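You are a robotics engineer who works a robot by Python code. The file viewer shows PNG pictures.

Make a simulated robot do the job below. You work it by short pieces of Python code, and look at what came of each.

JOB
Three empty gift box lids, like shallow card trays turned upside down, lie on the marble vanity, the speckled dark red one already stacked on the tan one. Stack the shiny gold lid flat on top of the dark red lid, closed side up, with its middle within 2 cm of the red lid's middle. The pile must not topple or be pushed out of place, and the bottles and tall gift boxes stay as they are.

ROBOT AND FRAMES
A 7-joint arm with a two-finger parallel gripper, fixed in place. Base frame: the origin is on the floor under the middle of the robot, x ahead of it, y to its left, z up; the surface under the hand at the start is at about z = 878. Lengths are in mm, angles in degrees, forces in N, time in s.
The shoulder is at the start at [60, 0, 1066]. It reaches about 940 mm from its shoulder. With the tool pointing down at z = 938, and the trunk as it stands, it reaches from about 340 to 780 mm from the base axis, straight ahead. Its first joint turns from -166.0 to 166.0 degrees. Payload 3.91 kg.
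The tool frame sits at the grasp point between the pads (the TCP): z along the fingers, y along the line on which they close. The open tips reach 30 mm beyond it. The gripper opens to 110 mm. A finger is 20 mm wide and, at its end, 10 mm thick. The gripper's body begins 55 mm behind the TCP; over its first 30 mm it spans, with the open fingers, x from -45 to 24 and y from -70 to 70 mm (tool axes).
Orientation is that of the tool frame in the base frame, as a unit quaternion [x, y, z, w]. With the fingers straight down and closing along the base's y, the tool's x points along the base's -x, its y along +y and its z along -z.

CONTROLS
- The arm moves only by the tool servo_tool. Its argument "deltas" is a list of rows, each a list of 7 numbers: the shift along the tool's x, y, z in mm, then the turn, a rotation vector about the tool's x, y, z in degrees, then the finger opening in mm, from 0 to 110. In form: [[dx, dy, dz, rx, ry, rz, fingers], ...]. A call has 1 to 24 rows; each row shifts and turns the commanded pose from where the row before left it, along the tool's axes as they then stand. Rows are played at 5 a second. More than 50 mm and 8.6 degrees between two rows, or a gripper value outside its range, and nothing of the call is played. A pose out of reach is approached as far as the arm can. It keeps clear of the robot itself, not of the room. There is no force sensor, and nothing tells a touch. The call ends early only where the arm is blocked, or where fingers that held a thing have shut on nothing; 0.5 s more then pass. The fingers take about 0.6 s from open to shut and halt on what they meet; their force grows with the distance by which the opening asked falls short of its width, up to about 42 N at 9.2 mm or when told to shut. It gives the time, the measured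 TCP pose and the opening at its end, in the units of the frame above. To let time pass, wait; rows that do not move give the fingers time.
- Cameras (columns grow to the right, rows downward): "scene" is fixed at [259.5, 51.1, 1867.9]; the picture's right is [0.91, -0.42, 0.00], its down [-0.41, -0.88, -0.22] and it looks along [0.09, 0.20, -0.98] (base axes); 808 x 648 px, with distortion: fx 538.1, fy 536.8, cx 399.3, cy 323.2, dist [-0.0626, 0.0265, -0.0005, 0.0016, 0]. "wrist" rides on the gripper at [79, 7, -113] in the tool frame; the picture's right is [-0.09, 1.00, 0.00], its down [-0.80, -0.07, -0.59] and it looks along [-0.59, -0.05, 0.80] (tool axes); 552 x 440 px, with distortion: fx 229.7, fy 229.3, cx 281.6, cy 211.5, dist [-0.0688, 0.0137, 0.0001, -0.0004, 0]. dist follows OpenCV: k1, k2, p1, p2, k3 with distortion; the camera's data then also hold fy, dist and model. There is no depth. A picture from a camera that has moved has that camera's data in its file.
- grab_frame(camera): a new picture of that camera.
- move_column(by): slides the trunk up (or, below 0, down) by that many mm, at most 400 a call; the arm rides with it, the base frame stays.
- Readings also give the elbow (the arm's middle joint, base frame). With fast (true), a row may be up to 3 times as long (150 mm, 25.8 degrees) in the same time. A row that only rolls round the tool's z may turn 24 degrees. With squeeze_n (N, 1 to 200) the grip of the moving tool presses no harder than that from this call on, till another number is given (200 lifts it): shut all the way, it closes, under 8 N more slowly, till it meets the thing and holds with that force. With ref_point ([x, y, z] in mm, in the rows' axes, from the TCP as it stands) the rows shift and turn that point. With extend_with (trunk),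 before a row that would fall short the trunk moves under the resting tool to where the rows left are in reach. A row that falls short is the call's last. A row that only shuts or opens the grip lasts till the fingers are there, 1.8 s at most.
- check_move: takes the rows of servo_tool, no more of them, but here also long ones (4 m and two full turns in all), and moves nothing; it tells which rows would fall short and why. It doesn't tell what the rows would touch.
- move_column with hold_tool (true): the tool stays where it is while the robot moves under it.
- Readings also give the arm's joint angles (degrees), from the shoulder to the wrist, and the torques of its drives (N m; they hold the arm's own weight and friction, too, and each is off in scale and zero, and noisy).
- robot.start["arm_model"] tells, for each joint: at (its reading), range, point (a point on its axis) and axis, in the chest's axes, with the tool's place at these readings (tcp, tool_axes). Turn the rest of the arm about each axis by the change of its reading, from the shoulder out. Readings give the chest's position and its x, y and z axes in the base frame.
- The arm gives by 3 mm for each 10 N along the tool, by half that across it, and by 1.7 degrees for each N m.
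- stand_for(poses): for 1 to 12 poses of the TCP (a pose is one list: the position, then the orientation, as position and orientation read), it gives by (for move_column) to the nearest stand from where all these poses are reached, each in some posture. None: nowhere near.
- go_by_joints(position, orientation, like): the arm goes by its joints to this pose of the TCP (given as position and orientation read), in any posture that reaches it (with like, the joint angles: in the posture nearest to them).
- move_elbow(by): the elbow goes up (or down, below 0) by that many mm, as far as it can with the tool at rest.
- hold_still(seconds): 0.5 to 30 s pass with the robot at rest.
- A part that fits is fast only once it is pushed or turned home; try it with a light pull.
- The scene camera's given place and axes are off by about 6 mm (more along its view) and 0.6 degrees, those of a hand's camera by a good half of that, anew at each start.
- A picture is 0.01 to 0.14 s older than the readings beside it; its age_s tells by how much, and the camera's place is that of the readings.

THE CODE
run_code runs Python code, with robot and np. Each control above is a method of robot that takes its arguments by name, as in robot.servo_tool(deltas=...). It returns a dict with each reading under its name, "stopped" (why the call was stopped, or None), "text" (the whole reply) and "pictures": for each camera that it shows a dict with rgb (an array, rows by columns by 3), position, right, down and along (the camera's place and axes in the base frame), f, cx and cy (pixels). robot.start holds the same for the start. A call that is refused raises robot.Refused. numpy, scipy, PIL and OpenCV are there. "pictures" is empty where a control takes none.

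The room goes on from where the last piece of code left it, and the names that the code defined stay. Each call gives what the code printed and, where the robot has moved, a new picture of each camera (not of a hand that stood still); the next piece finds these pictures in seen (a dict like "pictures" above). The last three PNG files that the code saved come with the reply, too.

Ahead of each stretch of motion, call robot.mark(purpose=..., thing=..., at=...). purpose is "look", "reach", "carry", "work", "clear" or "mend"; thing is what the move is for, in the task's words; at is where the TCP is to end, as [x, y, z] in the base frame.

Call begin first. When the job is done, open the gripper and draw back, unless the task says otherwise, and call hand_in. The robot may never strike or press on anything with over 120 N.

Request:
begin()

```text
The code runs in /workdir/runs/start0.
clock: 0.0
position: [432.2, 218.8, 1143.5]
orientation: [0.0, 1.0, -0.001, 0.0]
finger_gap: 109.9
joint angles: [-28.2, 8.3, 2.5, 102.5, -0.4, 69.3, 30.8]
joint torques: [-0.47, -9.31, -0.38, -6.07, -0.01, 0.02, 0.17]
elbow: [138.0, 47.2, 1438.0]
trunk travel left (down, up): [-511.0, 99.0]
chest position: [-0.6, 0.1, 1065.9]
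chest axes: [[1.0, 0.0, 0.0], [0.0, 1.0, -0.0001], [0.0, 0.0001, 1.0]]
at 0 s; pictures: scene, wrist
```

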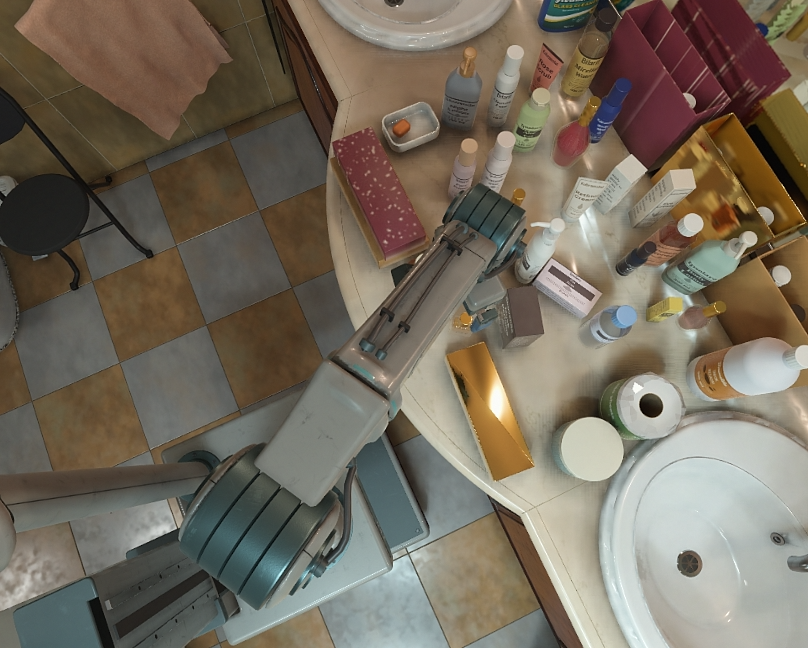

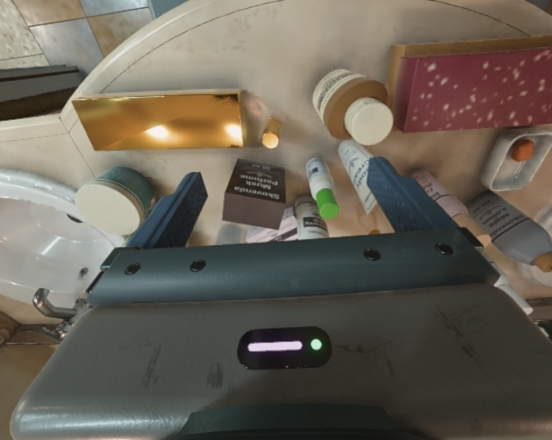

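```python
import cv2, numpy as np
from PIL import Image
S=robot.start
print(S.keys())
for k,p in S['pictures'].items():
    print(k,{a:(b if a!='rgb' else b.shape) for a,b in p.items()})
print(S['arm_model'])
def crop(p,x0,y0,x1,y1,s,name):
    im=Image.fromarray(p['rgb']).crop((x0,y0,x1,y1)).resize(((x1-x0)*s,(y1-y0)*s),Image.BICUBIC); im.save(name)
sc=S['pictures']['scene']; wr=S['pictures']['wrist']
crop(sc,420,300,580,500,6,'a.png')
crop(sc,310,105,470,305,6,'b.png')
crop(wr,0,0,552,260,3,'c.png')
```

```text
dict_keys(['stopped', 'text', 'clock', 'position', 'orientation', 'finger_gap', 'joint angles', 'joint torques', 'elbow', 'trunk travel left (down, up)', 'chest position', 'chest axes', 'pictures', 'arm_model'])
scene {'position': array([ 259.5,   51.1, 1867.9]), 'right': array([ 0.9062, -0.4228,  0.    ]), 'down': array([-0.4128, -0.8846, -0.2169]), 'along': array([ 0.0917,  0.1965, -0.9762]), 'f': 538.1, 'cx': 399.3, 'cy': 323.2, 'fy': 536.8, 'dist': array([-0.0626,  0.0265, -0.0005,  0.0016,  0.    ]), 'model': 'radial', 'age_s': 0.093, 'rgb': (648, 808, 3)}
wrist {'position': array([ 355.1,  225.6, 1256.2]), 'right': array([ 8.820e-02,  9.961e-01, -1.000e-04]), 'down': array([ 0.8013, -0.0709,  0.5941]), 'along': array([ 0.5918, -0.0524, -0.8044]), 'f': 229.7, 'cx': 281.6, 'cy': 211.5, 'fy': 229.3, 'dist': array([-0.0688,  0.0137,  0.0001, -0.0004,  0.    ]), 'model': 'radial', 'age_s': 0.021, 'rgb': (440, 552, 3)}
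{'at': [-28.16, 8.27, 2.54, 102.47, -0.39, 69.26, 30.82], 'range': [[-164.0, 164.0], [-84.0, 118.0], [-147.0, 147.0], [2.0, 147.0], [-164.0, 164.0], [-115.0, 115.0], [-172.0, 172.0]], 'point': [[60.0, -0.1, -159.9], [60.0, -0.2, 0.1], [74.4, 7.6, 112.9], [140.3, 44.7, 370.7], [241.9, 105.0, 366.4], [433.1, 219.0, 282.2], [433.1, 219.0, 212.2]], 'axis': [[0.0, 0.0001, -1.0], [-0.472, 0.8816, 0.0001], [0.1268, 0.0678, 0.9896], [-0.5102, 0.86, 0.0065], [0.8032, 0.4791, -0.354], [-0.5123, 0.8588, 0.0001], [0.0001, 0.0001, -1.0]], 'slides': [False, False, False, False, False, False, False], 'tcp': [433.1, 219.1, 77.2], 'tool_axes': [[-1.0, 0.0001, -0.0001], [0.0001, 1.0, 0.0001], [0.0001, 0.0001, -1.0]]}
at 0 s; pictures: a.png, b.png, c.png
```

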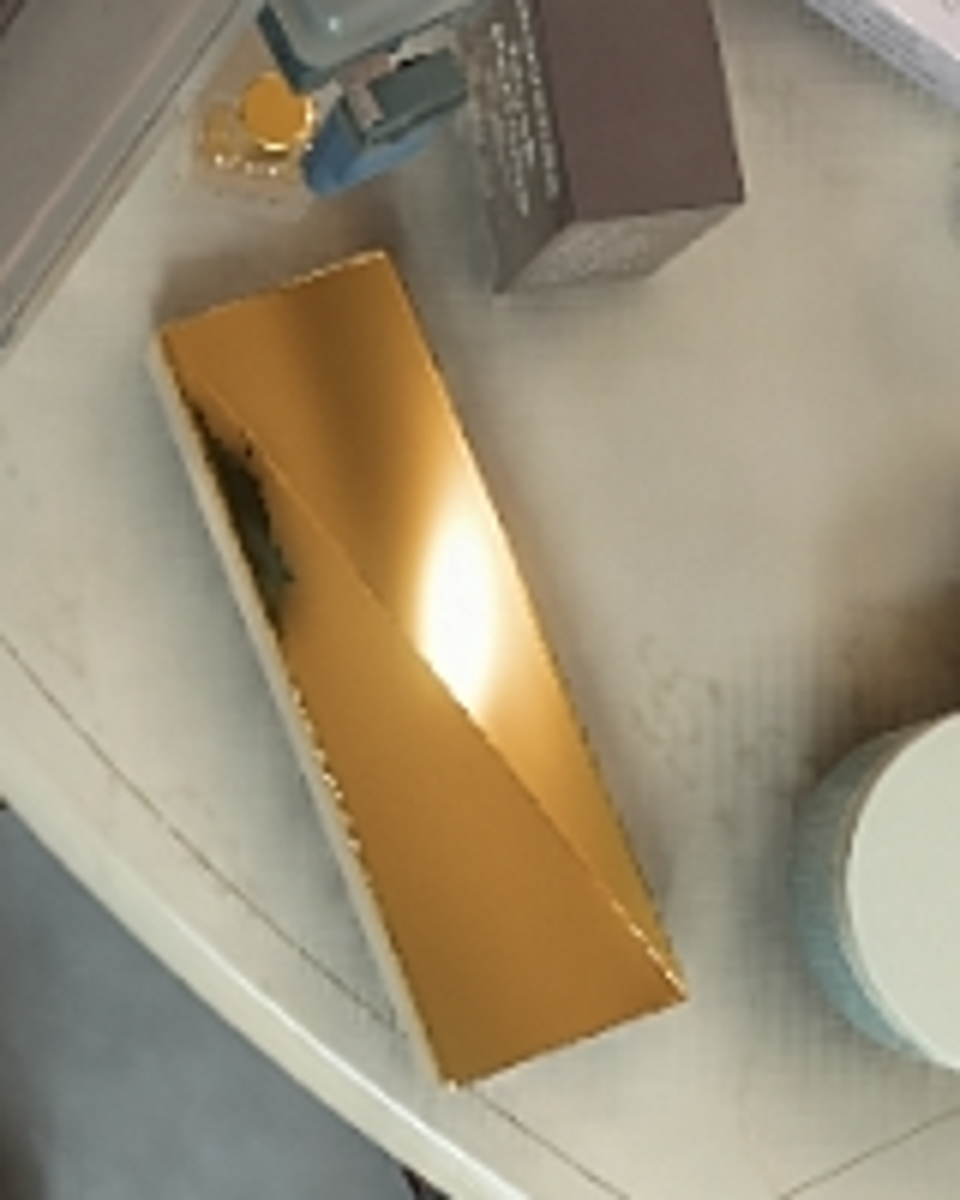

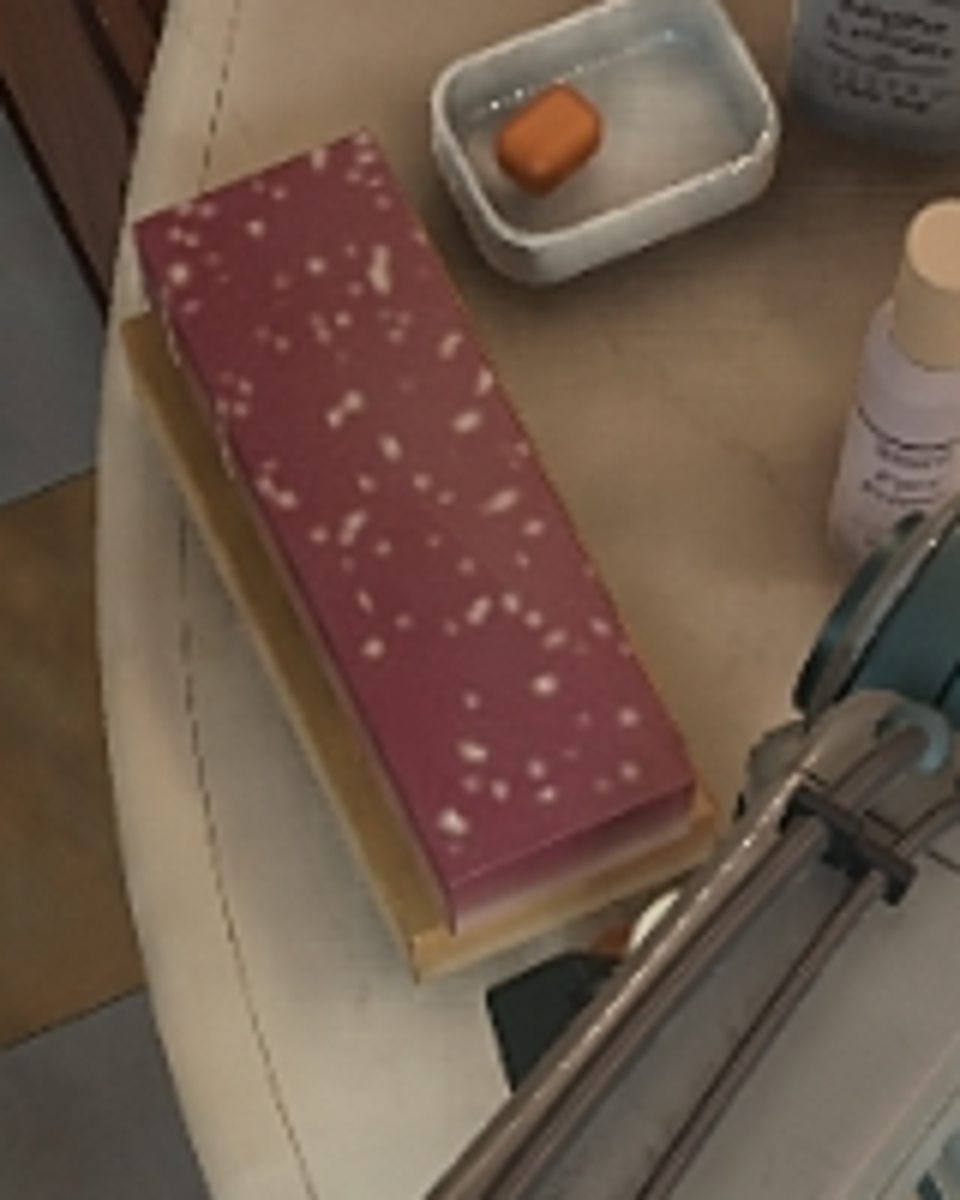

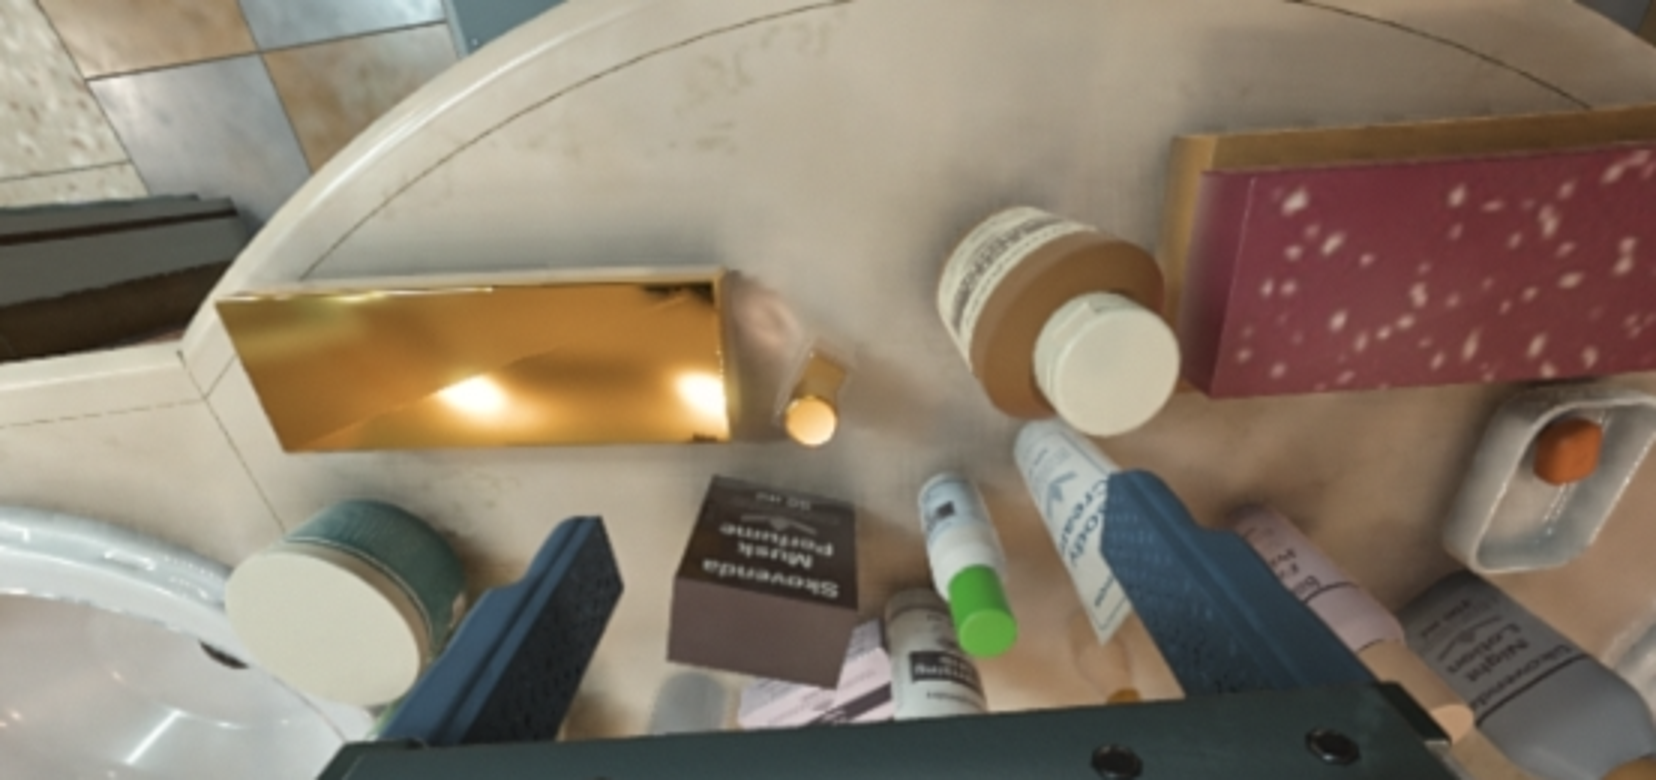

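```python
from scipy.spatial.transform import Rotation as Rot
def K(p): return np.array([[p['f'],0,p['cx']],[0,p['fy'],p['cy']],[0,0,1.]])
def RM(p): return np.array([p['right'],p['down'],p['along']]).T
def ray(p,uv):
    n=cv2.undistortPointsIter(np.array([[uv]],float),K(p),np.array(p['dist'],float),None,None,(3,100,1e-9))[0,0]
    d=RM(p)@np.array([n[0],n[1],1]); return np.array(p['position'],float),d/np.linalg.norm(d)
def onz(p,uv,z):
    o,d=ray(p,uv); return o+d*(z-o[2])/d[2]
def proj(p,X):
    X=np.atleast_2d(np.array(X,float)); c=(X-p['position'])@RM(p)
    return cv2.projectPoints(c,np.zeros(3),np.zeros(3),K(p),np.array(p['dist'],float))[0][:,0]
def tri(*obs):
    A=np.zeros((3,3));b=np.zeros(3);rs=[ray(p,uv) for p,uv in obs]
    for o,d in rs:
        M=np.eye(3)-np.outer(d,d);A+=M;b+=M@o
    X=np.linalg.solve(A,b)
    return X,[round(np.linalg.norm(np.cross(X-o,d)),1) for o,d in rs]
def cp(u,v,x0,y0,s): return (x0+u/s-.5,y0+v/s-.5)
np.set_printoptions(precision=1,suppress=True)
gs=[cp(*q,420,300,6) for q in [(160,333),(385,253),(686,995),(452,1088)]]
gw=[cp(*q,0,0,3) for q in [(718,283),(727,440),(285,452),(218,299)]]
for a,b in zip(gs,gw): print('gold',*tri((sc,a),(wr,b)))
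rs_=[cp(*q,310,105,6) for q in [(135,225),(365,130),(695,782),(450,882)]]
rw=[None,None,cp(1212,397,0,0,3),cp(1254,176,0,0,3)]
for a,b in zip(rs_,rw):
    if b: print('red',*tri((sc,a),(wr,b)))
print('red bottom',*tri((sc,cp(455,932,310,105,6)),(wr,cp(1204,172,0,0,3))))
print('tan top',*tri((sc,cp(415,937,310,105,6)),(wr,cp(1214,137,0,0,3))))
print('tan bot',*tri((sc,cp(420,982,310,105,6)),(wr,cp(1172,138,0,0,3))))
for z in (895,900,905,910):
    print(z,[onz(sc,a,z)[:2] for a in gs],[onz(wr,a,z)[:2] for a in gw])
for z in (925,930,935,940):
    print(z,[onz(sc,a,z)[:2] for a in rs_],[onz(wr,a,z)[:2] for a in rw if a])
crop(sc,380,130,700,520,3,'a.png')
```

```text
gold [405.8 157.6 885. ] [np.float64(1.0), np.float64(1.0)]
gold [477.8 150.1 902.8] [np.float64(2.9), np.float64(2.9)]
gold [454.7 -82.9 916.7] [np.float64(2.4), np.float64(2.4)]
gold [381.1 -78.2 911.8] [np.float64(0.8), np.float64(0.8)]
red [ 440.7  344.2 1018.2] [np.float64(3.6), np.float64(3.6)]
red [ 369.5  342.7 1023.5] [np.float64(1.4), np.float64(1.4)]
red bottom [368.3 337.3 999.9] [np.float64(2.4), np.float64(2.4)]
tan top [359.6 348.3 978.1] [np.float64(2.3), np.float64(2.3)]
tan bot [359.7 348.7 938.2] [np.float64(3.1), np.float64(3.1)]
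895 [array([403.3, 156.6]), array([476.8, 149.7]), array([456.7, -86.2]), array([382.4, -80.4])] [array([405.4, 159.4]), array([483.4, 149.4]), array([ 463.7, -102.8]), array([383.3, -93.2])]
900 [array([402.6, 156. ]), array([475.7, 149.2]), array([455.7, -85.5]), array([381.8, -79.7])] [array([404.7, 160.3]), array([481.6, 150.4]), array([462.1, -98.2]), array([382.9, -88.7])]
905 [array([401.8, 155.5]), array([474.5, 148.7]), array([454.7, -84.8]), array([381.2, -79. ])] [array([404. , 161.3]), array([479.9, 151.5]), array([460.6, -93.7]), array([382.5, -84.3])]
910 [array([401.1, 155. ]), array([473.4, 148.2]), array([453.7, -84.1]), array([380.5, -78.4])] [array([403.3, 162.2]), array([478.1, 152.5]), array([459.1, -89.1]), array([382.1, -79.9])]
925 [array([382.5, 626.6]), array([464.8, 626.6]), array([463.6, 373.8]), array([380.9, 376.1])] [array([470.3, 393.9]), array([377.4, 393.2])]
930 [array([381.8, 623.5]), array([463.7, 623.5]), array([462.6, 372.1]), array([380.2, 374.3])] [array([468.6, 391.3]), array([377. , 390.6])]
935 [array([381.2, 620.5]), array([462.6, 620.4]), array([461.5, 370.4]), array([379.6, 372.6])] [array([466.8, 388.8]), array([376.7, 388.1])]
940 [array([380.5, 617.4]), array([461.5, 617.4]), array([460.4, 368.7]), array([378.9, 370.9])] [array([465.1, 386.3]), array([376.4, 385.6])]
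at 0 s; pictures: a.png
```

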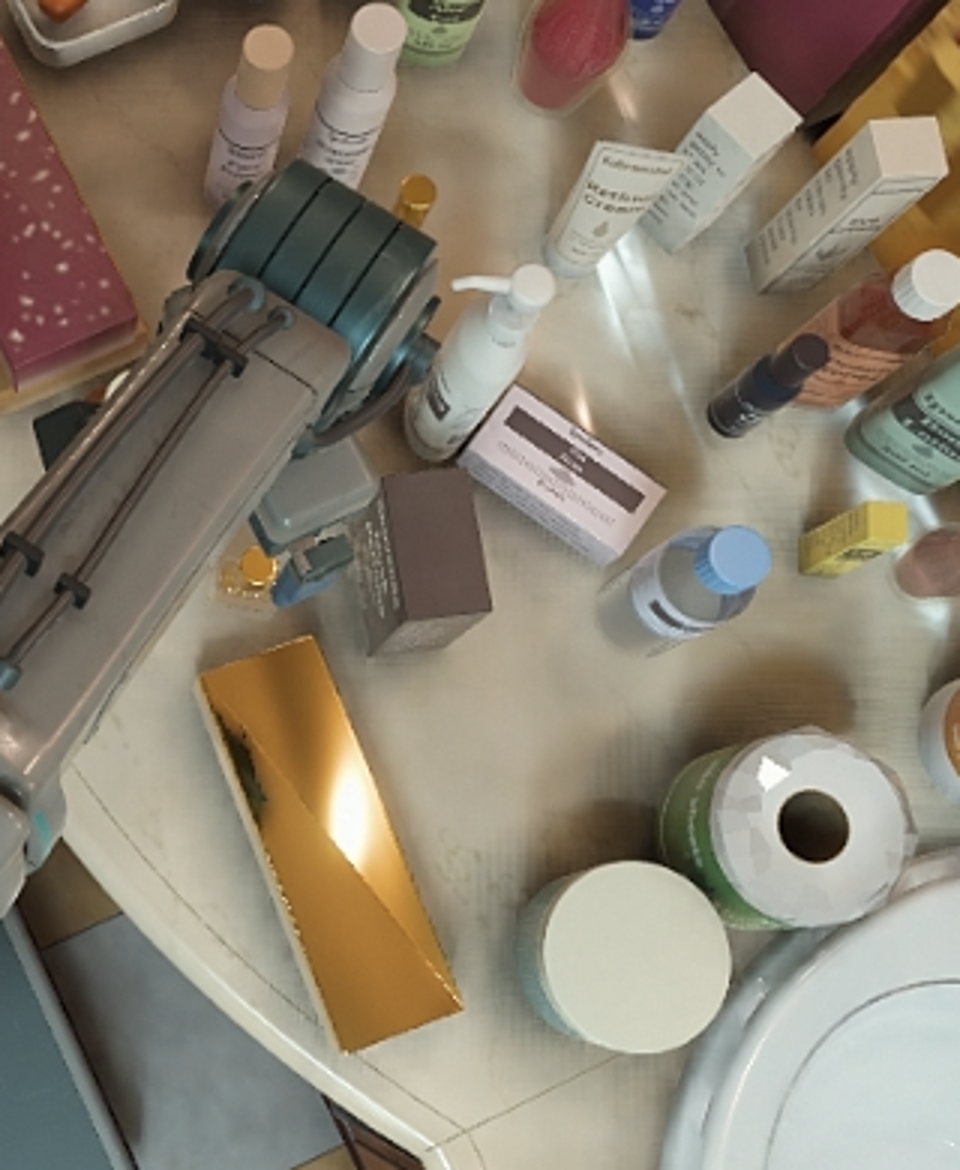

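```python
def Rdown(yaw):
    return Rot.from_euler('z',yaw,degrees=True)*Rot.from_quat([0,1,0,0])
def rows_from(p0,R0,poses):
    rows=[];p=np.array(p0,float);R=R0
    for q,Rq,g in poses:
        d=R.inv().apply(np.array(q)-p); r=(R.inv()*Rq).as_rotvec(degrees=True)
        rows.append([*map(float,d),*map(float,r),float(g)]); p=np.array(q,float);R=Rq
    return rows
def ease(n,a=2,b=3):
    v=np.array([min(1,(i+1)/(a+1),(n-i)/(b+1)) for i in range(n)]); return np.cumsum(v)/v.sum()
def line(st,p1,R1,g,n,a=2,b=3):
    p0=np.array(st['position'],float);R0=Rot.from_quat(st['orientation'])
    rv=(R0.inv()*R1).as_rotvec()
    return rows_from(p0,R0,[(p0+(np.array(p1)-p0)*s,R0*Rot.from_rotvec(rv*s),g) for s in ease(n,a,b)])
tgt=[429,37,1010]
rows=line(S,tgt,Rdown(85.1),110,13,1,2)
print(np.array(rows))
c=robot.check_move(deltas=rows); print(c['text'])
robot.mark(purpose='reach',thing='shiny gold lid',at=[429,37,916])
st=robot.servo_tool(deltas=rows); print(st['text'])
```

```text
[[  0.1  -7.9   5.8  -0.   -0.   -3.7 110. ]
 [  1.3 -15.7  11.6  -0.   -0.   -7.4 110. ]
 [  3.3 -15.4  11.6  -0.   -0.   -7.4 110. ]
 [  5.3 -14.9  11.6  -0.   -0.   -7.4 110. ]
 [  7.2 -14.1  11.6  -0.   -0.   -7.4 110. ]
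 [  8.9 -13.   11.6  -0.   -0.   -7.4 110. ]
 [ 10.5 -11.8  11.6  -0.   -0.   -7.4 110. ]
 [ 11.9 -10.3  11.6  -0.   -0.   -7.4 110. ]
 [ 13.2  -8.7  11.6  -0.   -0.   -7.4 110. ]
 [ 14.2  -6.9  11.6  -0.   -0.   -7.4 110. ]
 [ 15.   -5.1  11.6  -0.   -0.   -7.4 110. ]
 [ 10.3  -2.1   7.7  -0.   -0.   -4.9 110. ]
 [  5.2  -0.6   3.9  -0.   -0.   -2.5 110. ]]
every row is in reach
clock: 3.1
position: [429.5, 37.0, 1009.9]
orientation: [-0.677, 0.736, 0.004, 0.001]
finger_gap: 109.9
joint angles: [-5.9, 9.2, -0.4, 125.8, 0.6, 45.1, -80.1]
joint torques: [-0.33, -8.1, -0.16, -5.24, 0.02, 0.1, 0.27]
elbow: [155.7, 13.9, 1436.3]
joints allow a turn about the tool's z of: [260.0, -100.0]
trunk travel left (down, up): [-511.0, 99.0]
chest position: [-0.6, -0.0, 1065.9]
chest axes: [[1.0, 0.0, 0.0], [0.0, 1.0, -0.0001], [0.0, 0.0001, 1.0]]
at 3 s; pictures: scene, wrist
```

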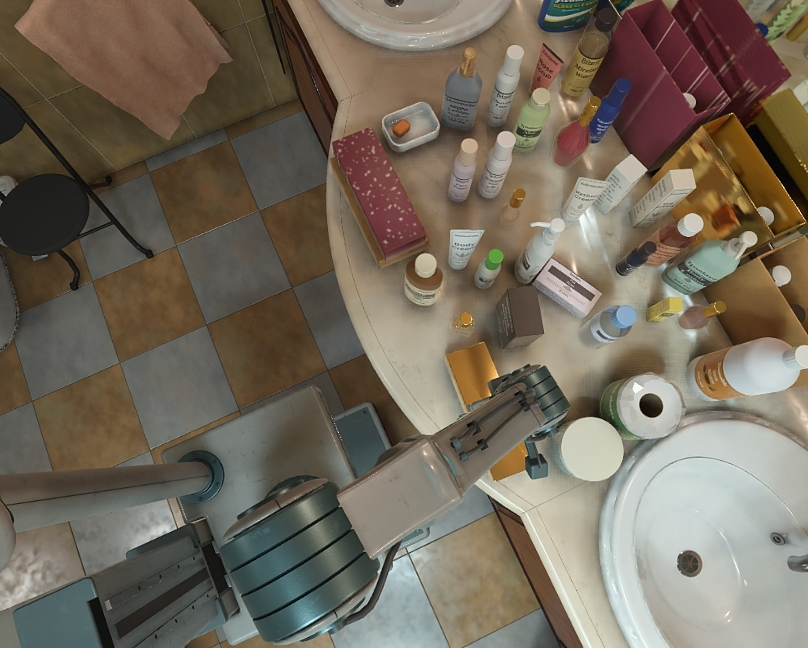

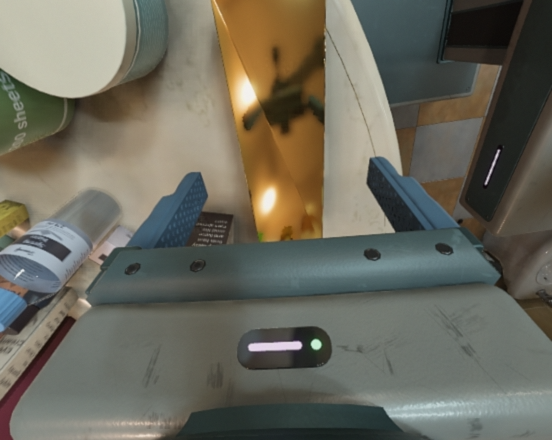

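```python
sc1=seen['scene'];wr1=seen['wrist']
print(wr1['position'],wr1['along']*1000)
crop(wr1,170,0,390,260,4,'a.png')
crop(sc1,360,200,480,320,9,'b.png')
crop(wr,290,20,470,170,6,'c.png')
```

```text
[ 417.8  -42.5 1121.5] [ 101.3  590.8 -800.4]
at 3 s; pictures: a.png, b.png, c.png
```

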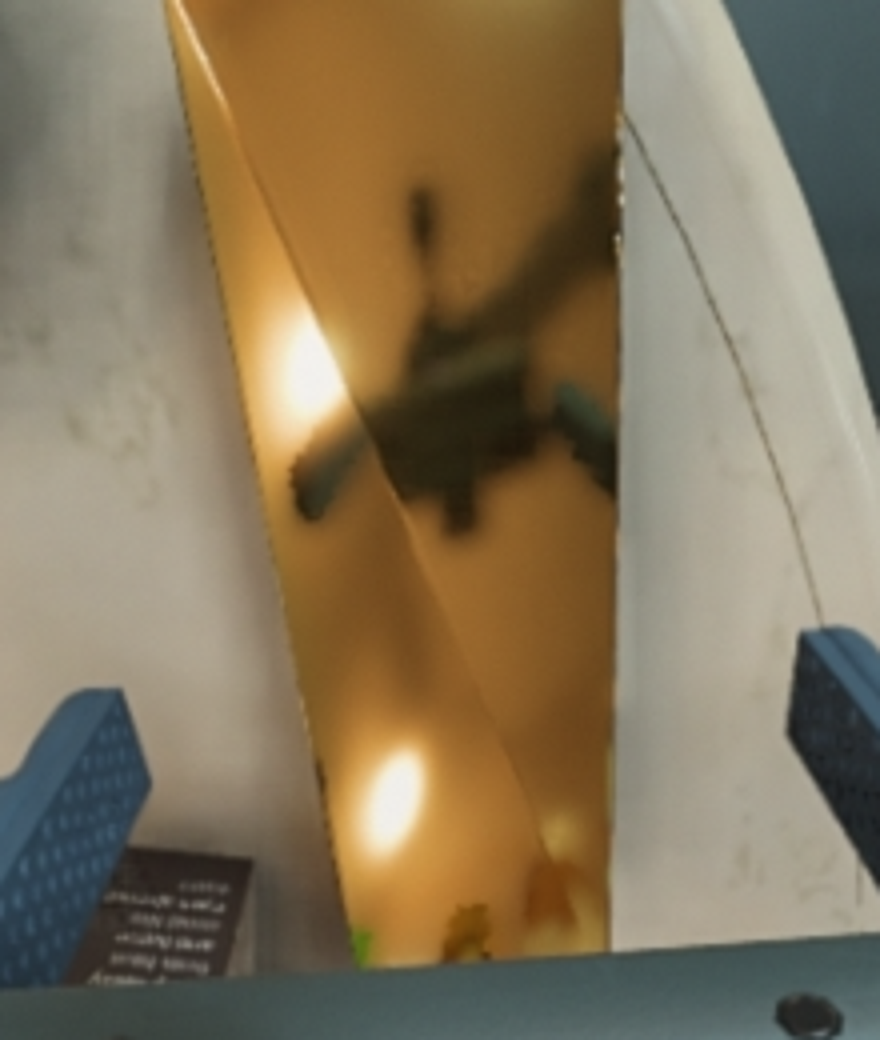

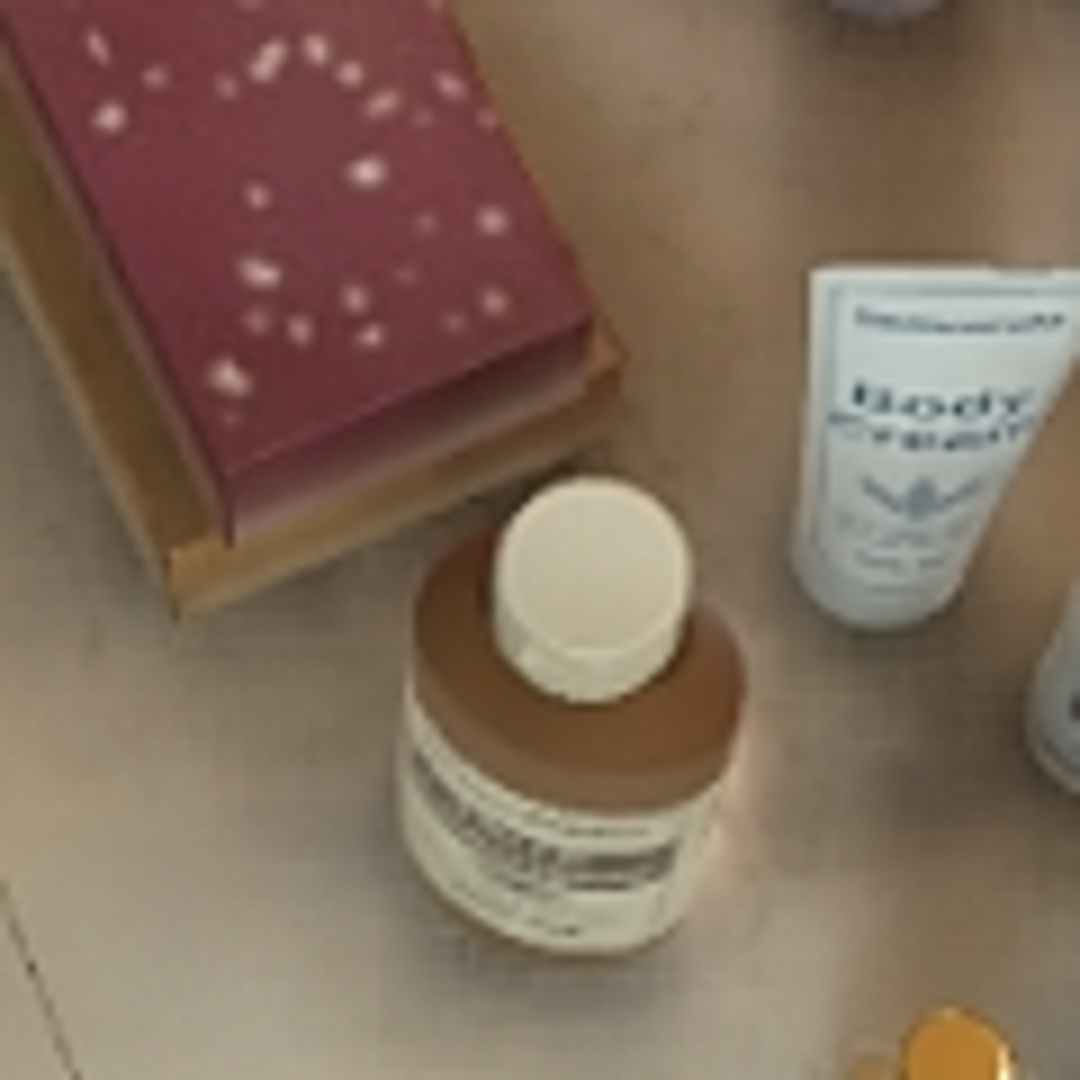

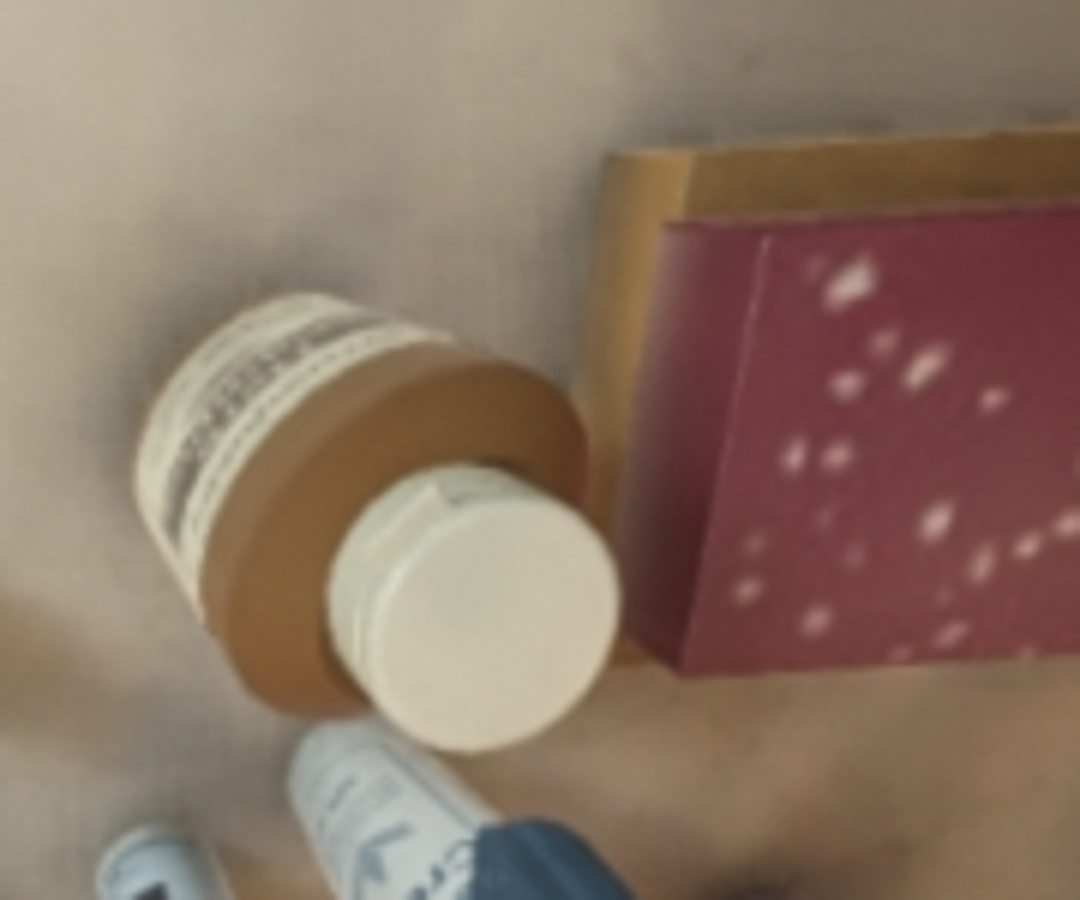

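```python
crop(wr,40,80,220,250,6,'a.png')
crop(sc,470,400,650,560,6,'b.png')
crop(wr,200,70,380,250,6,'c.png')
```

```text
at 3 s; pictures: a.png, b.png, c.png
```

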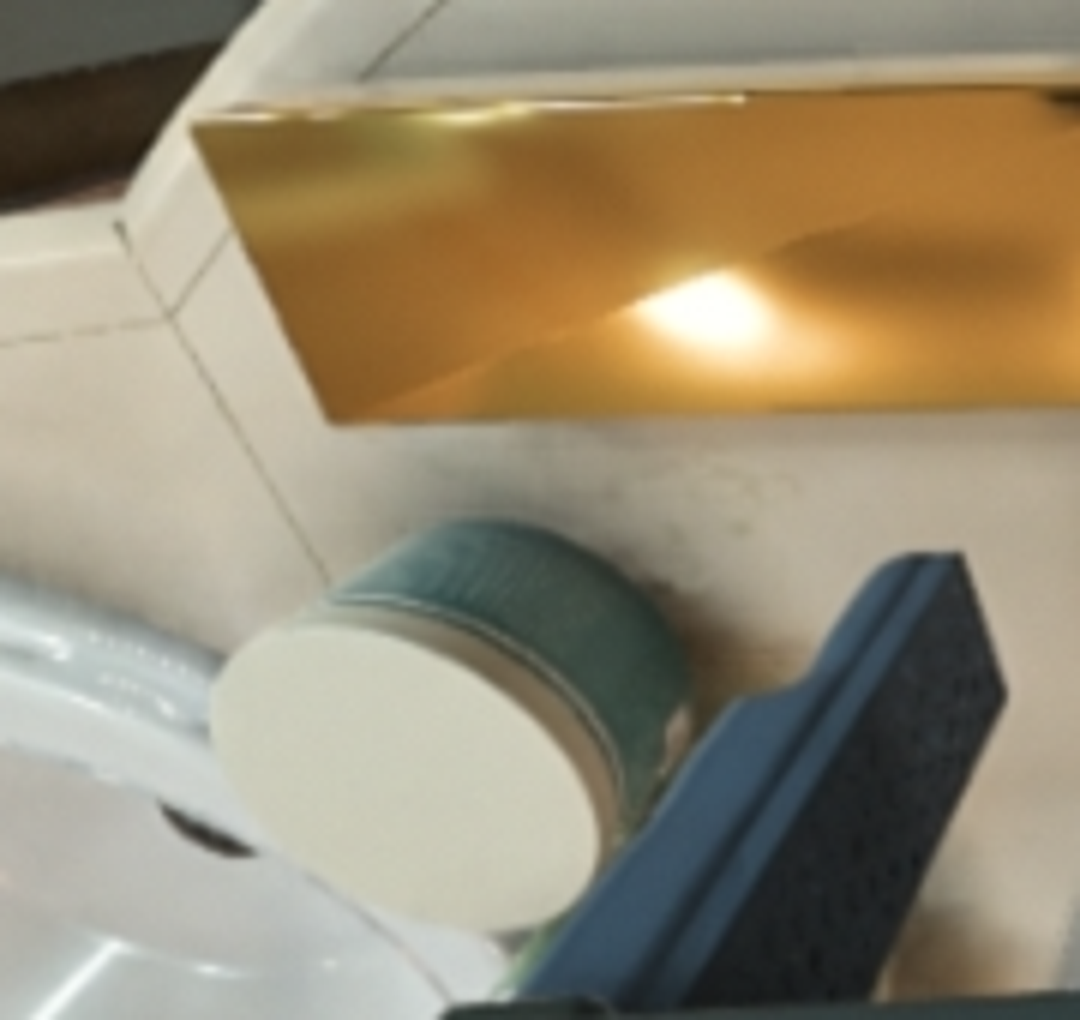

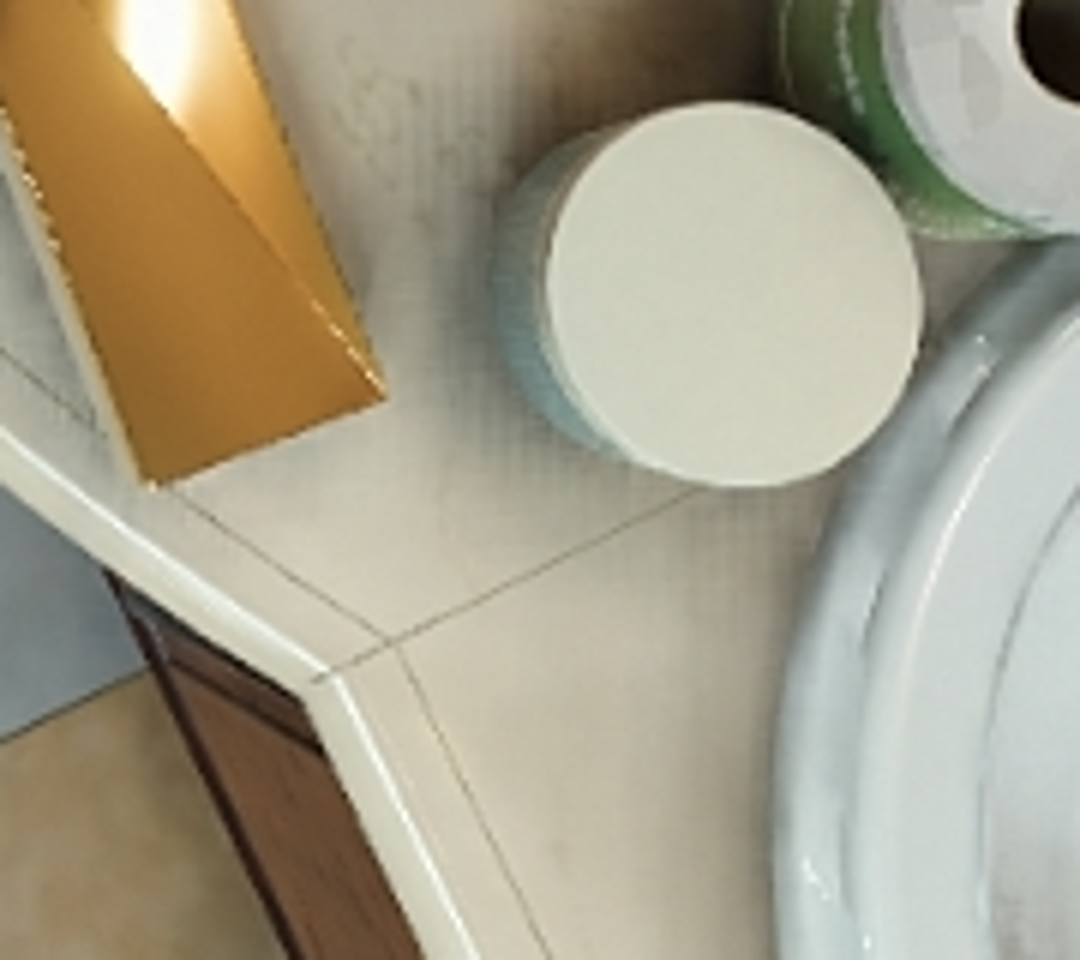

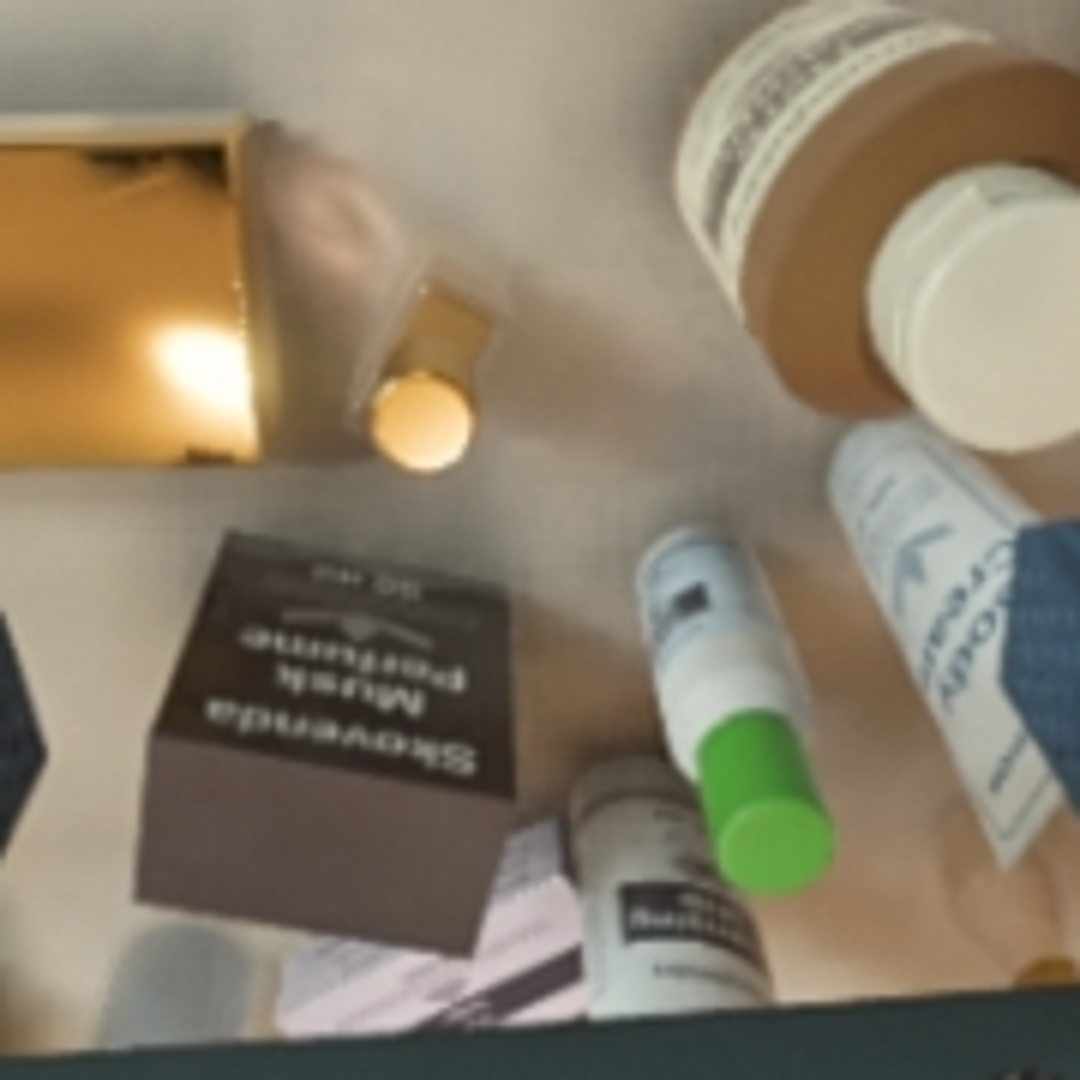

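```python
crop(sc1,440,220,570,370,8,'a.png')
crop(wr,400,20,552,200,6,'b.png')
crop(wr1,150,140,410,270,5,'c.png')
```

```text
at 3 s; pictures: a.png, b.png, c.png
```

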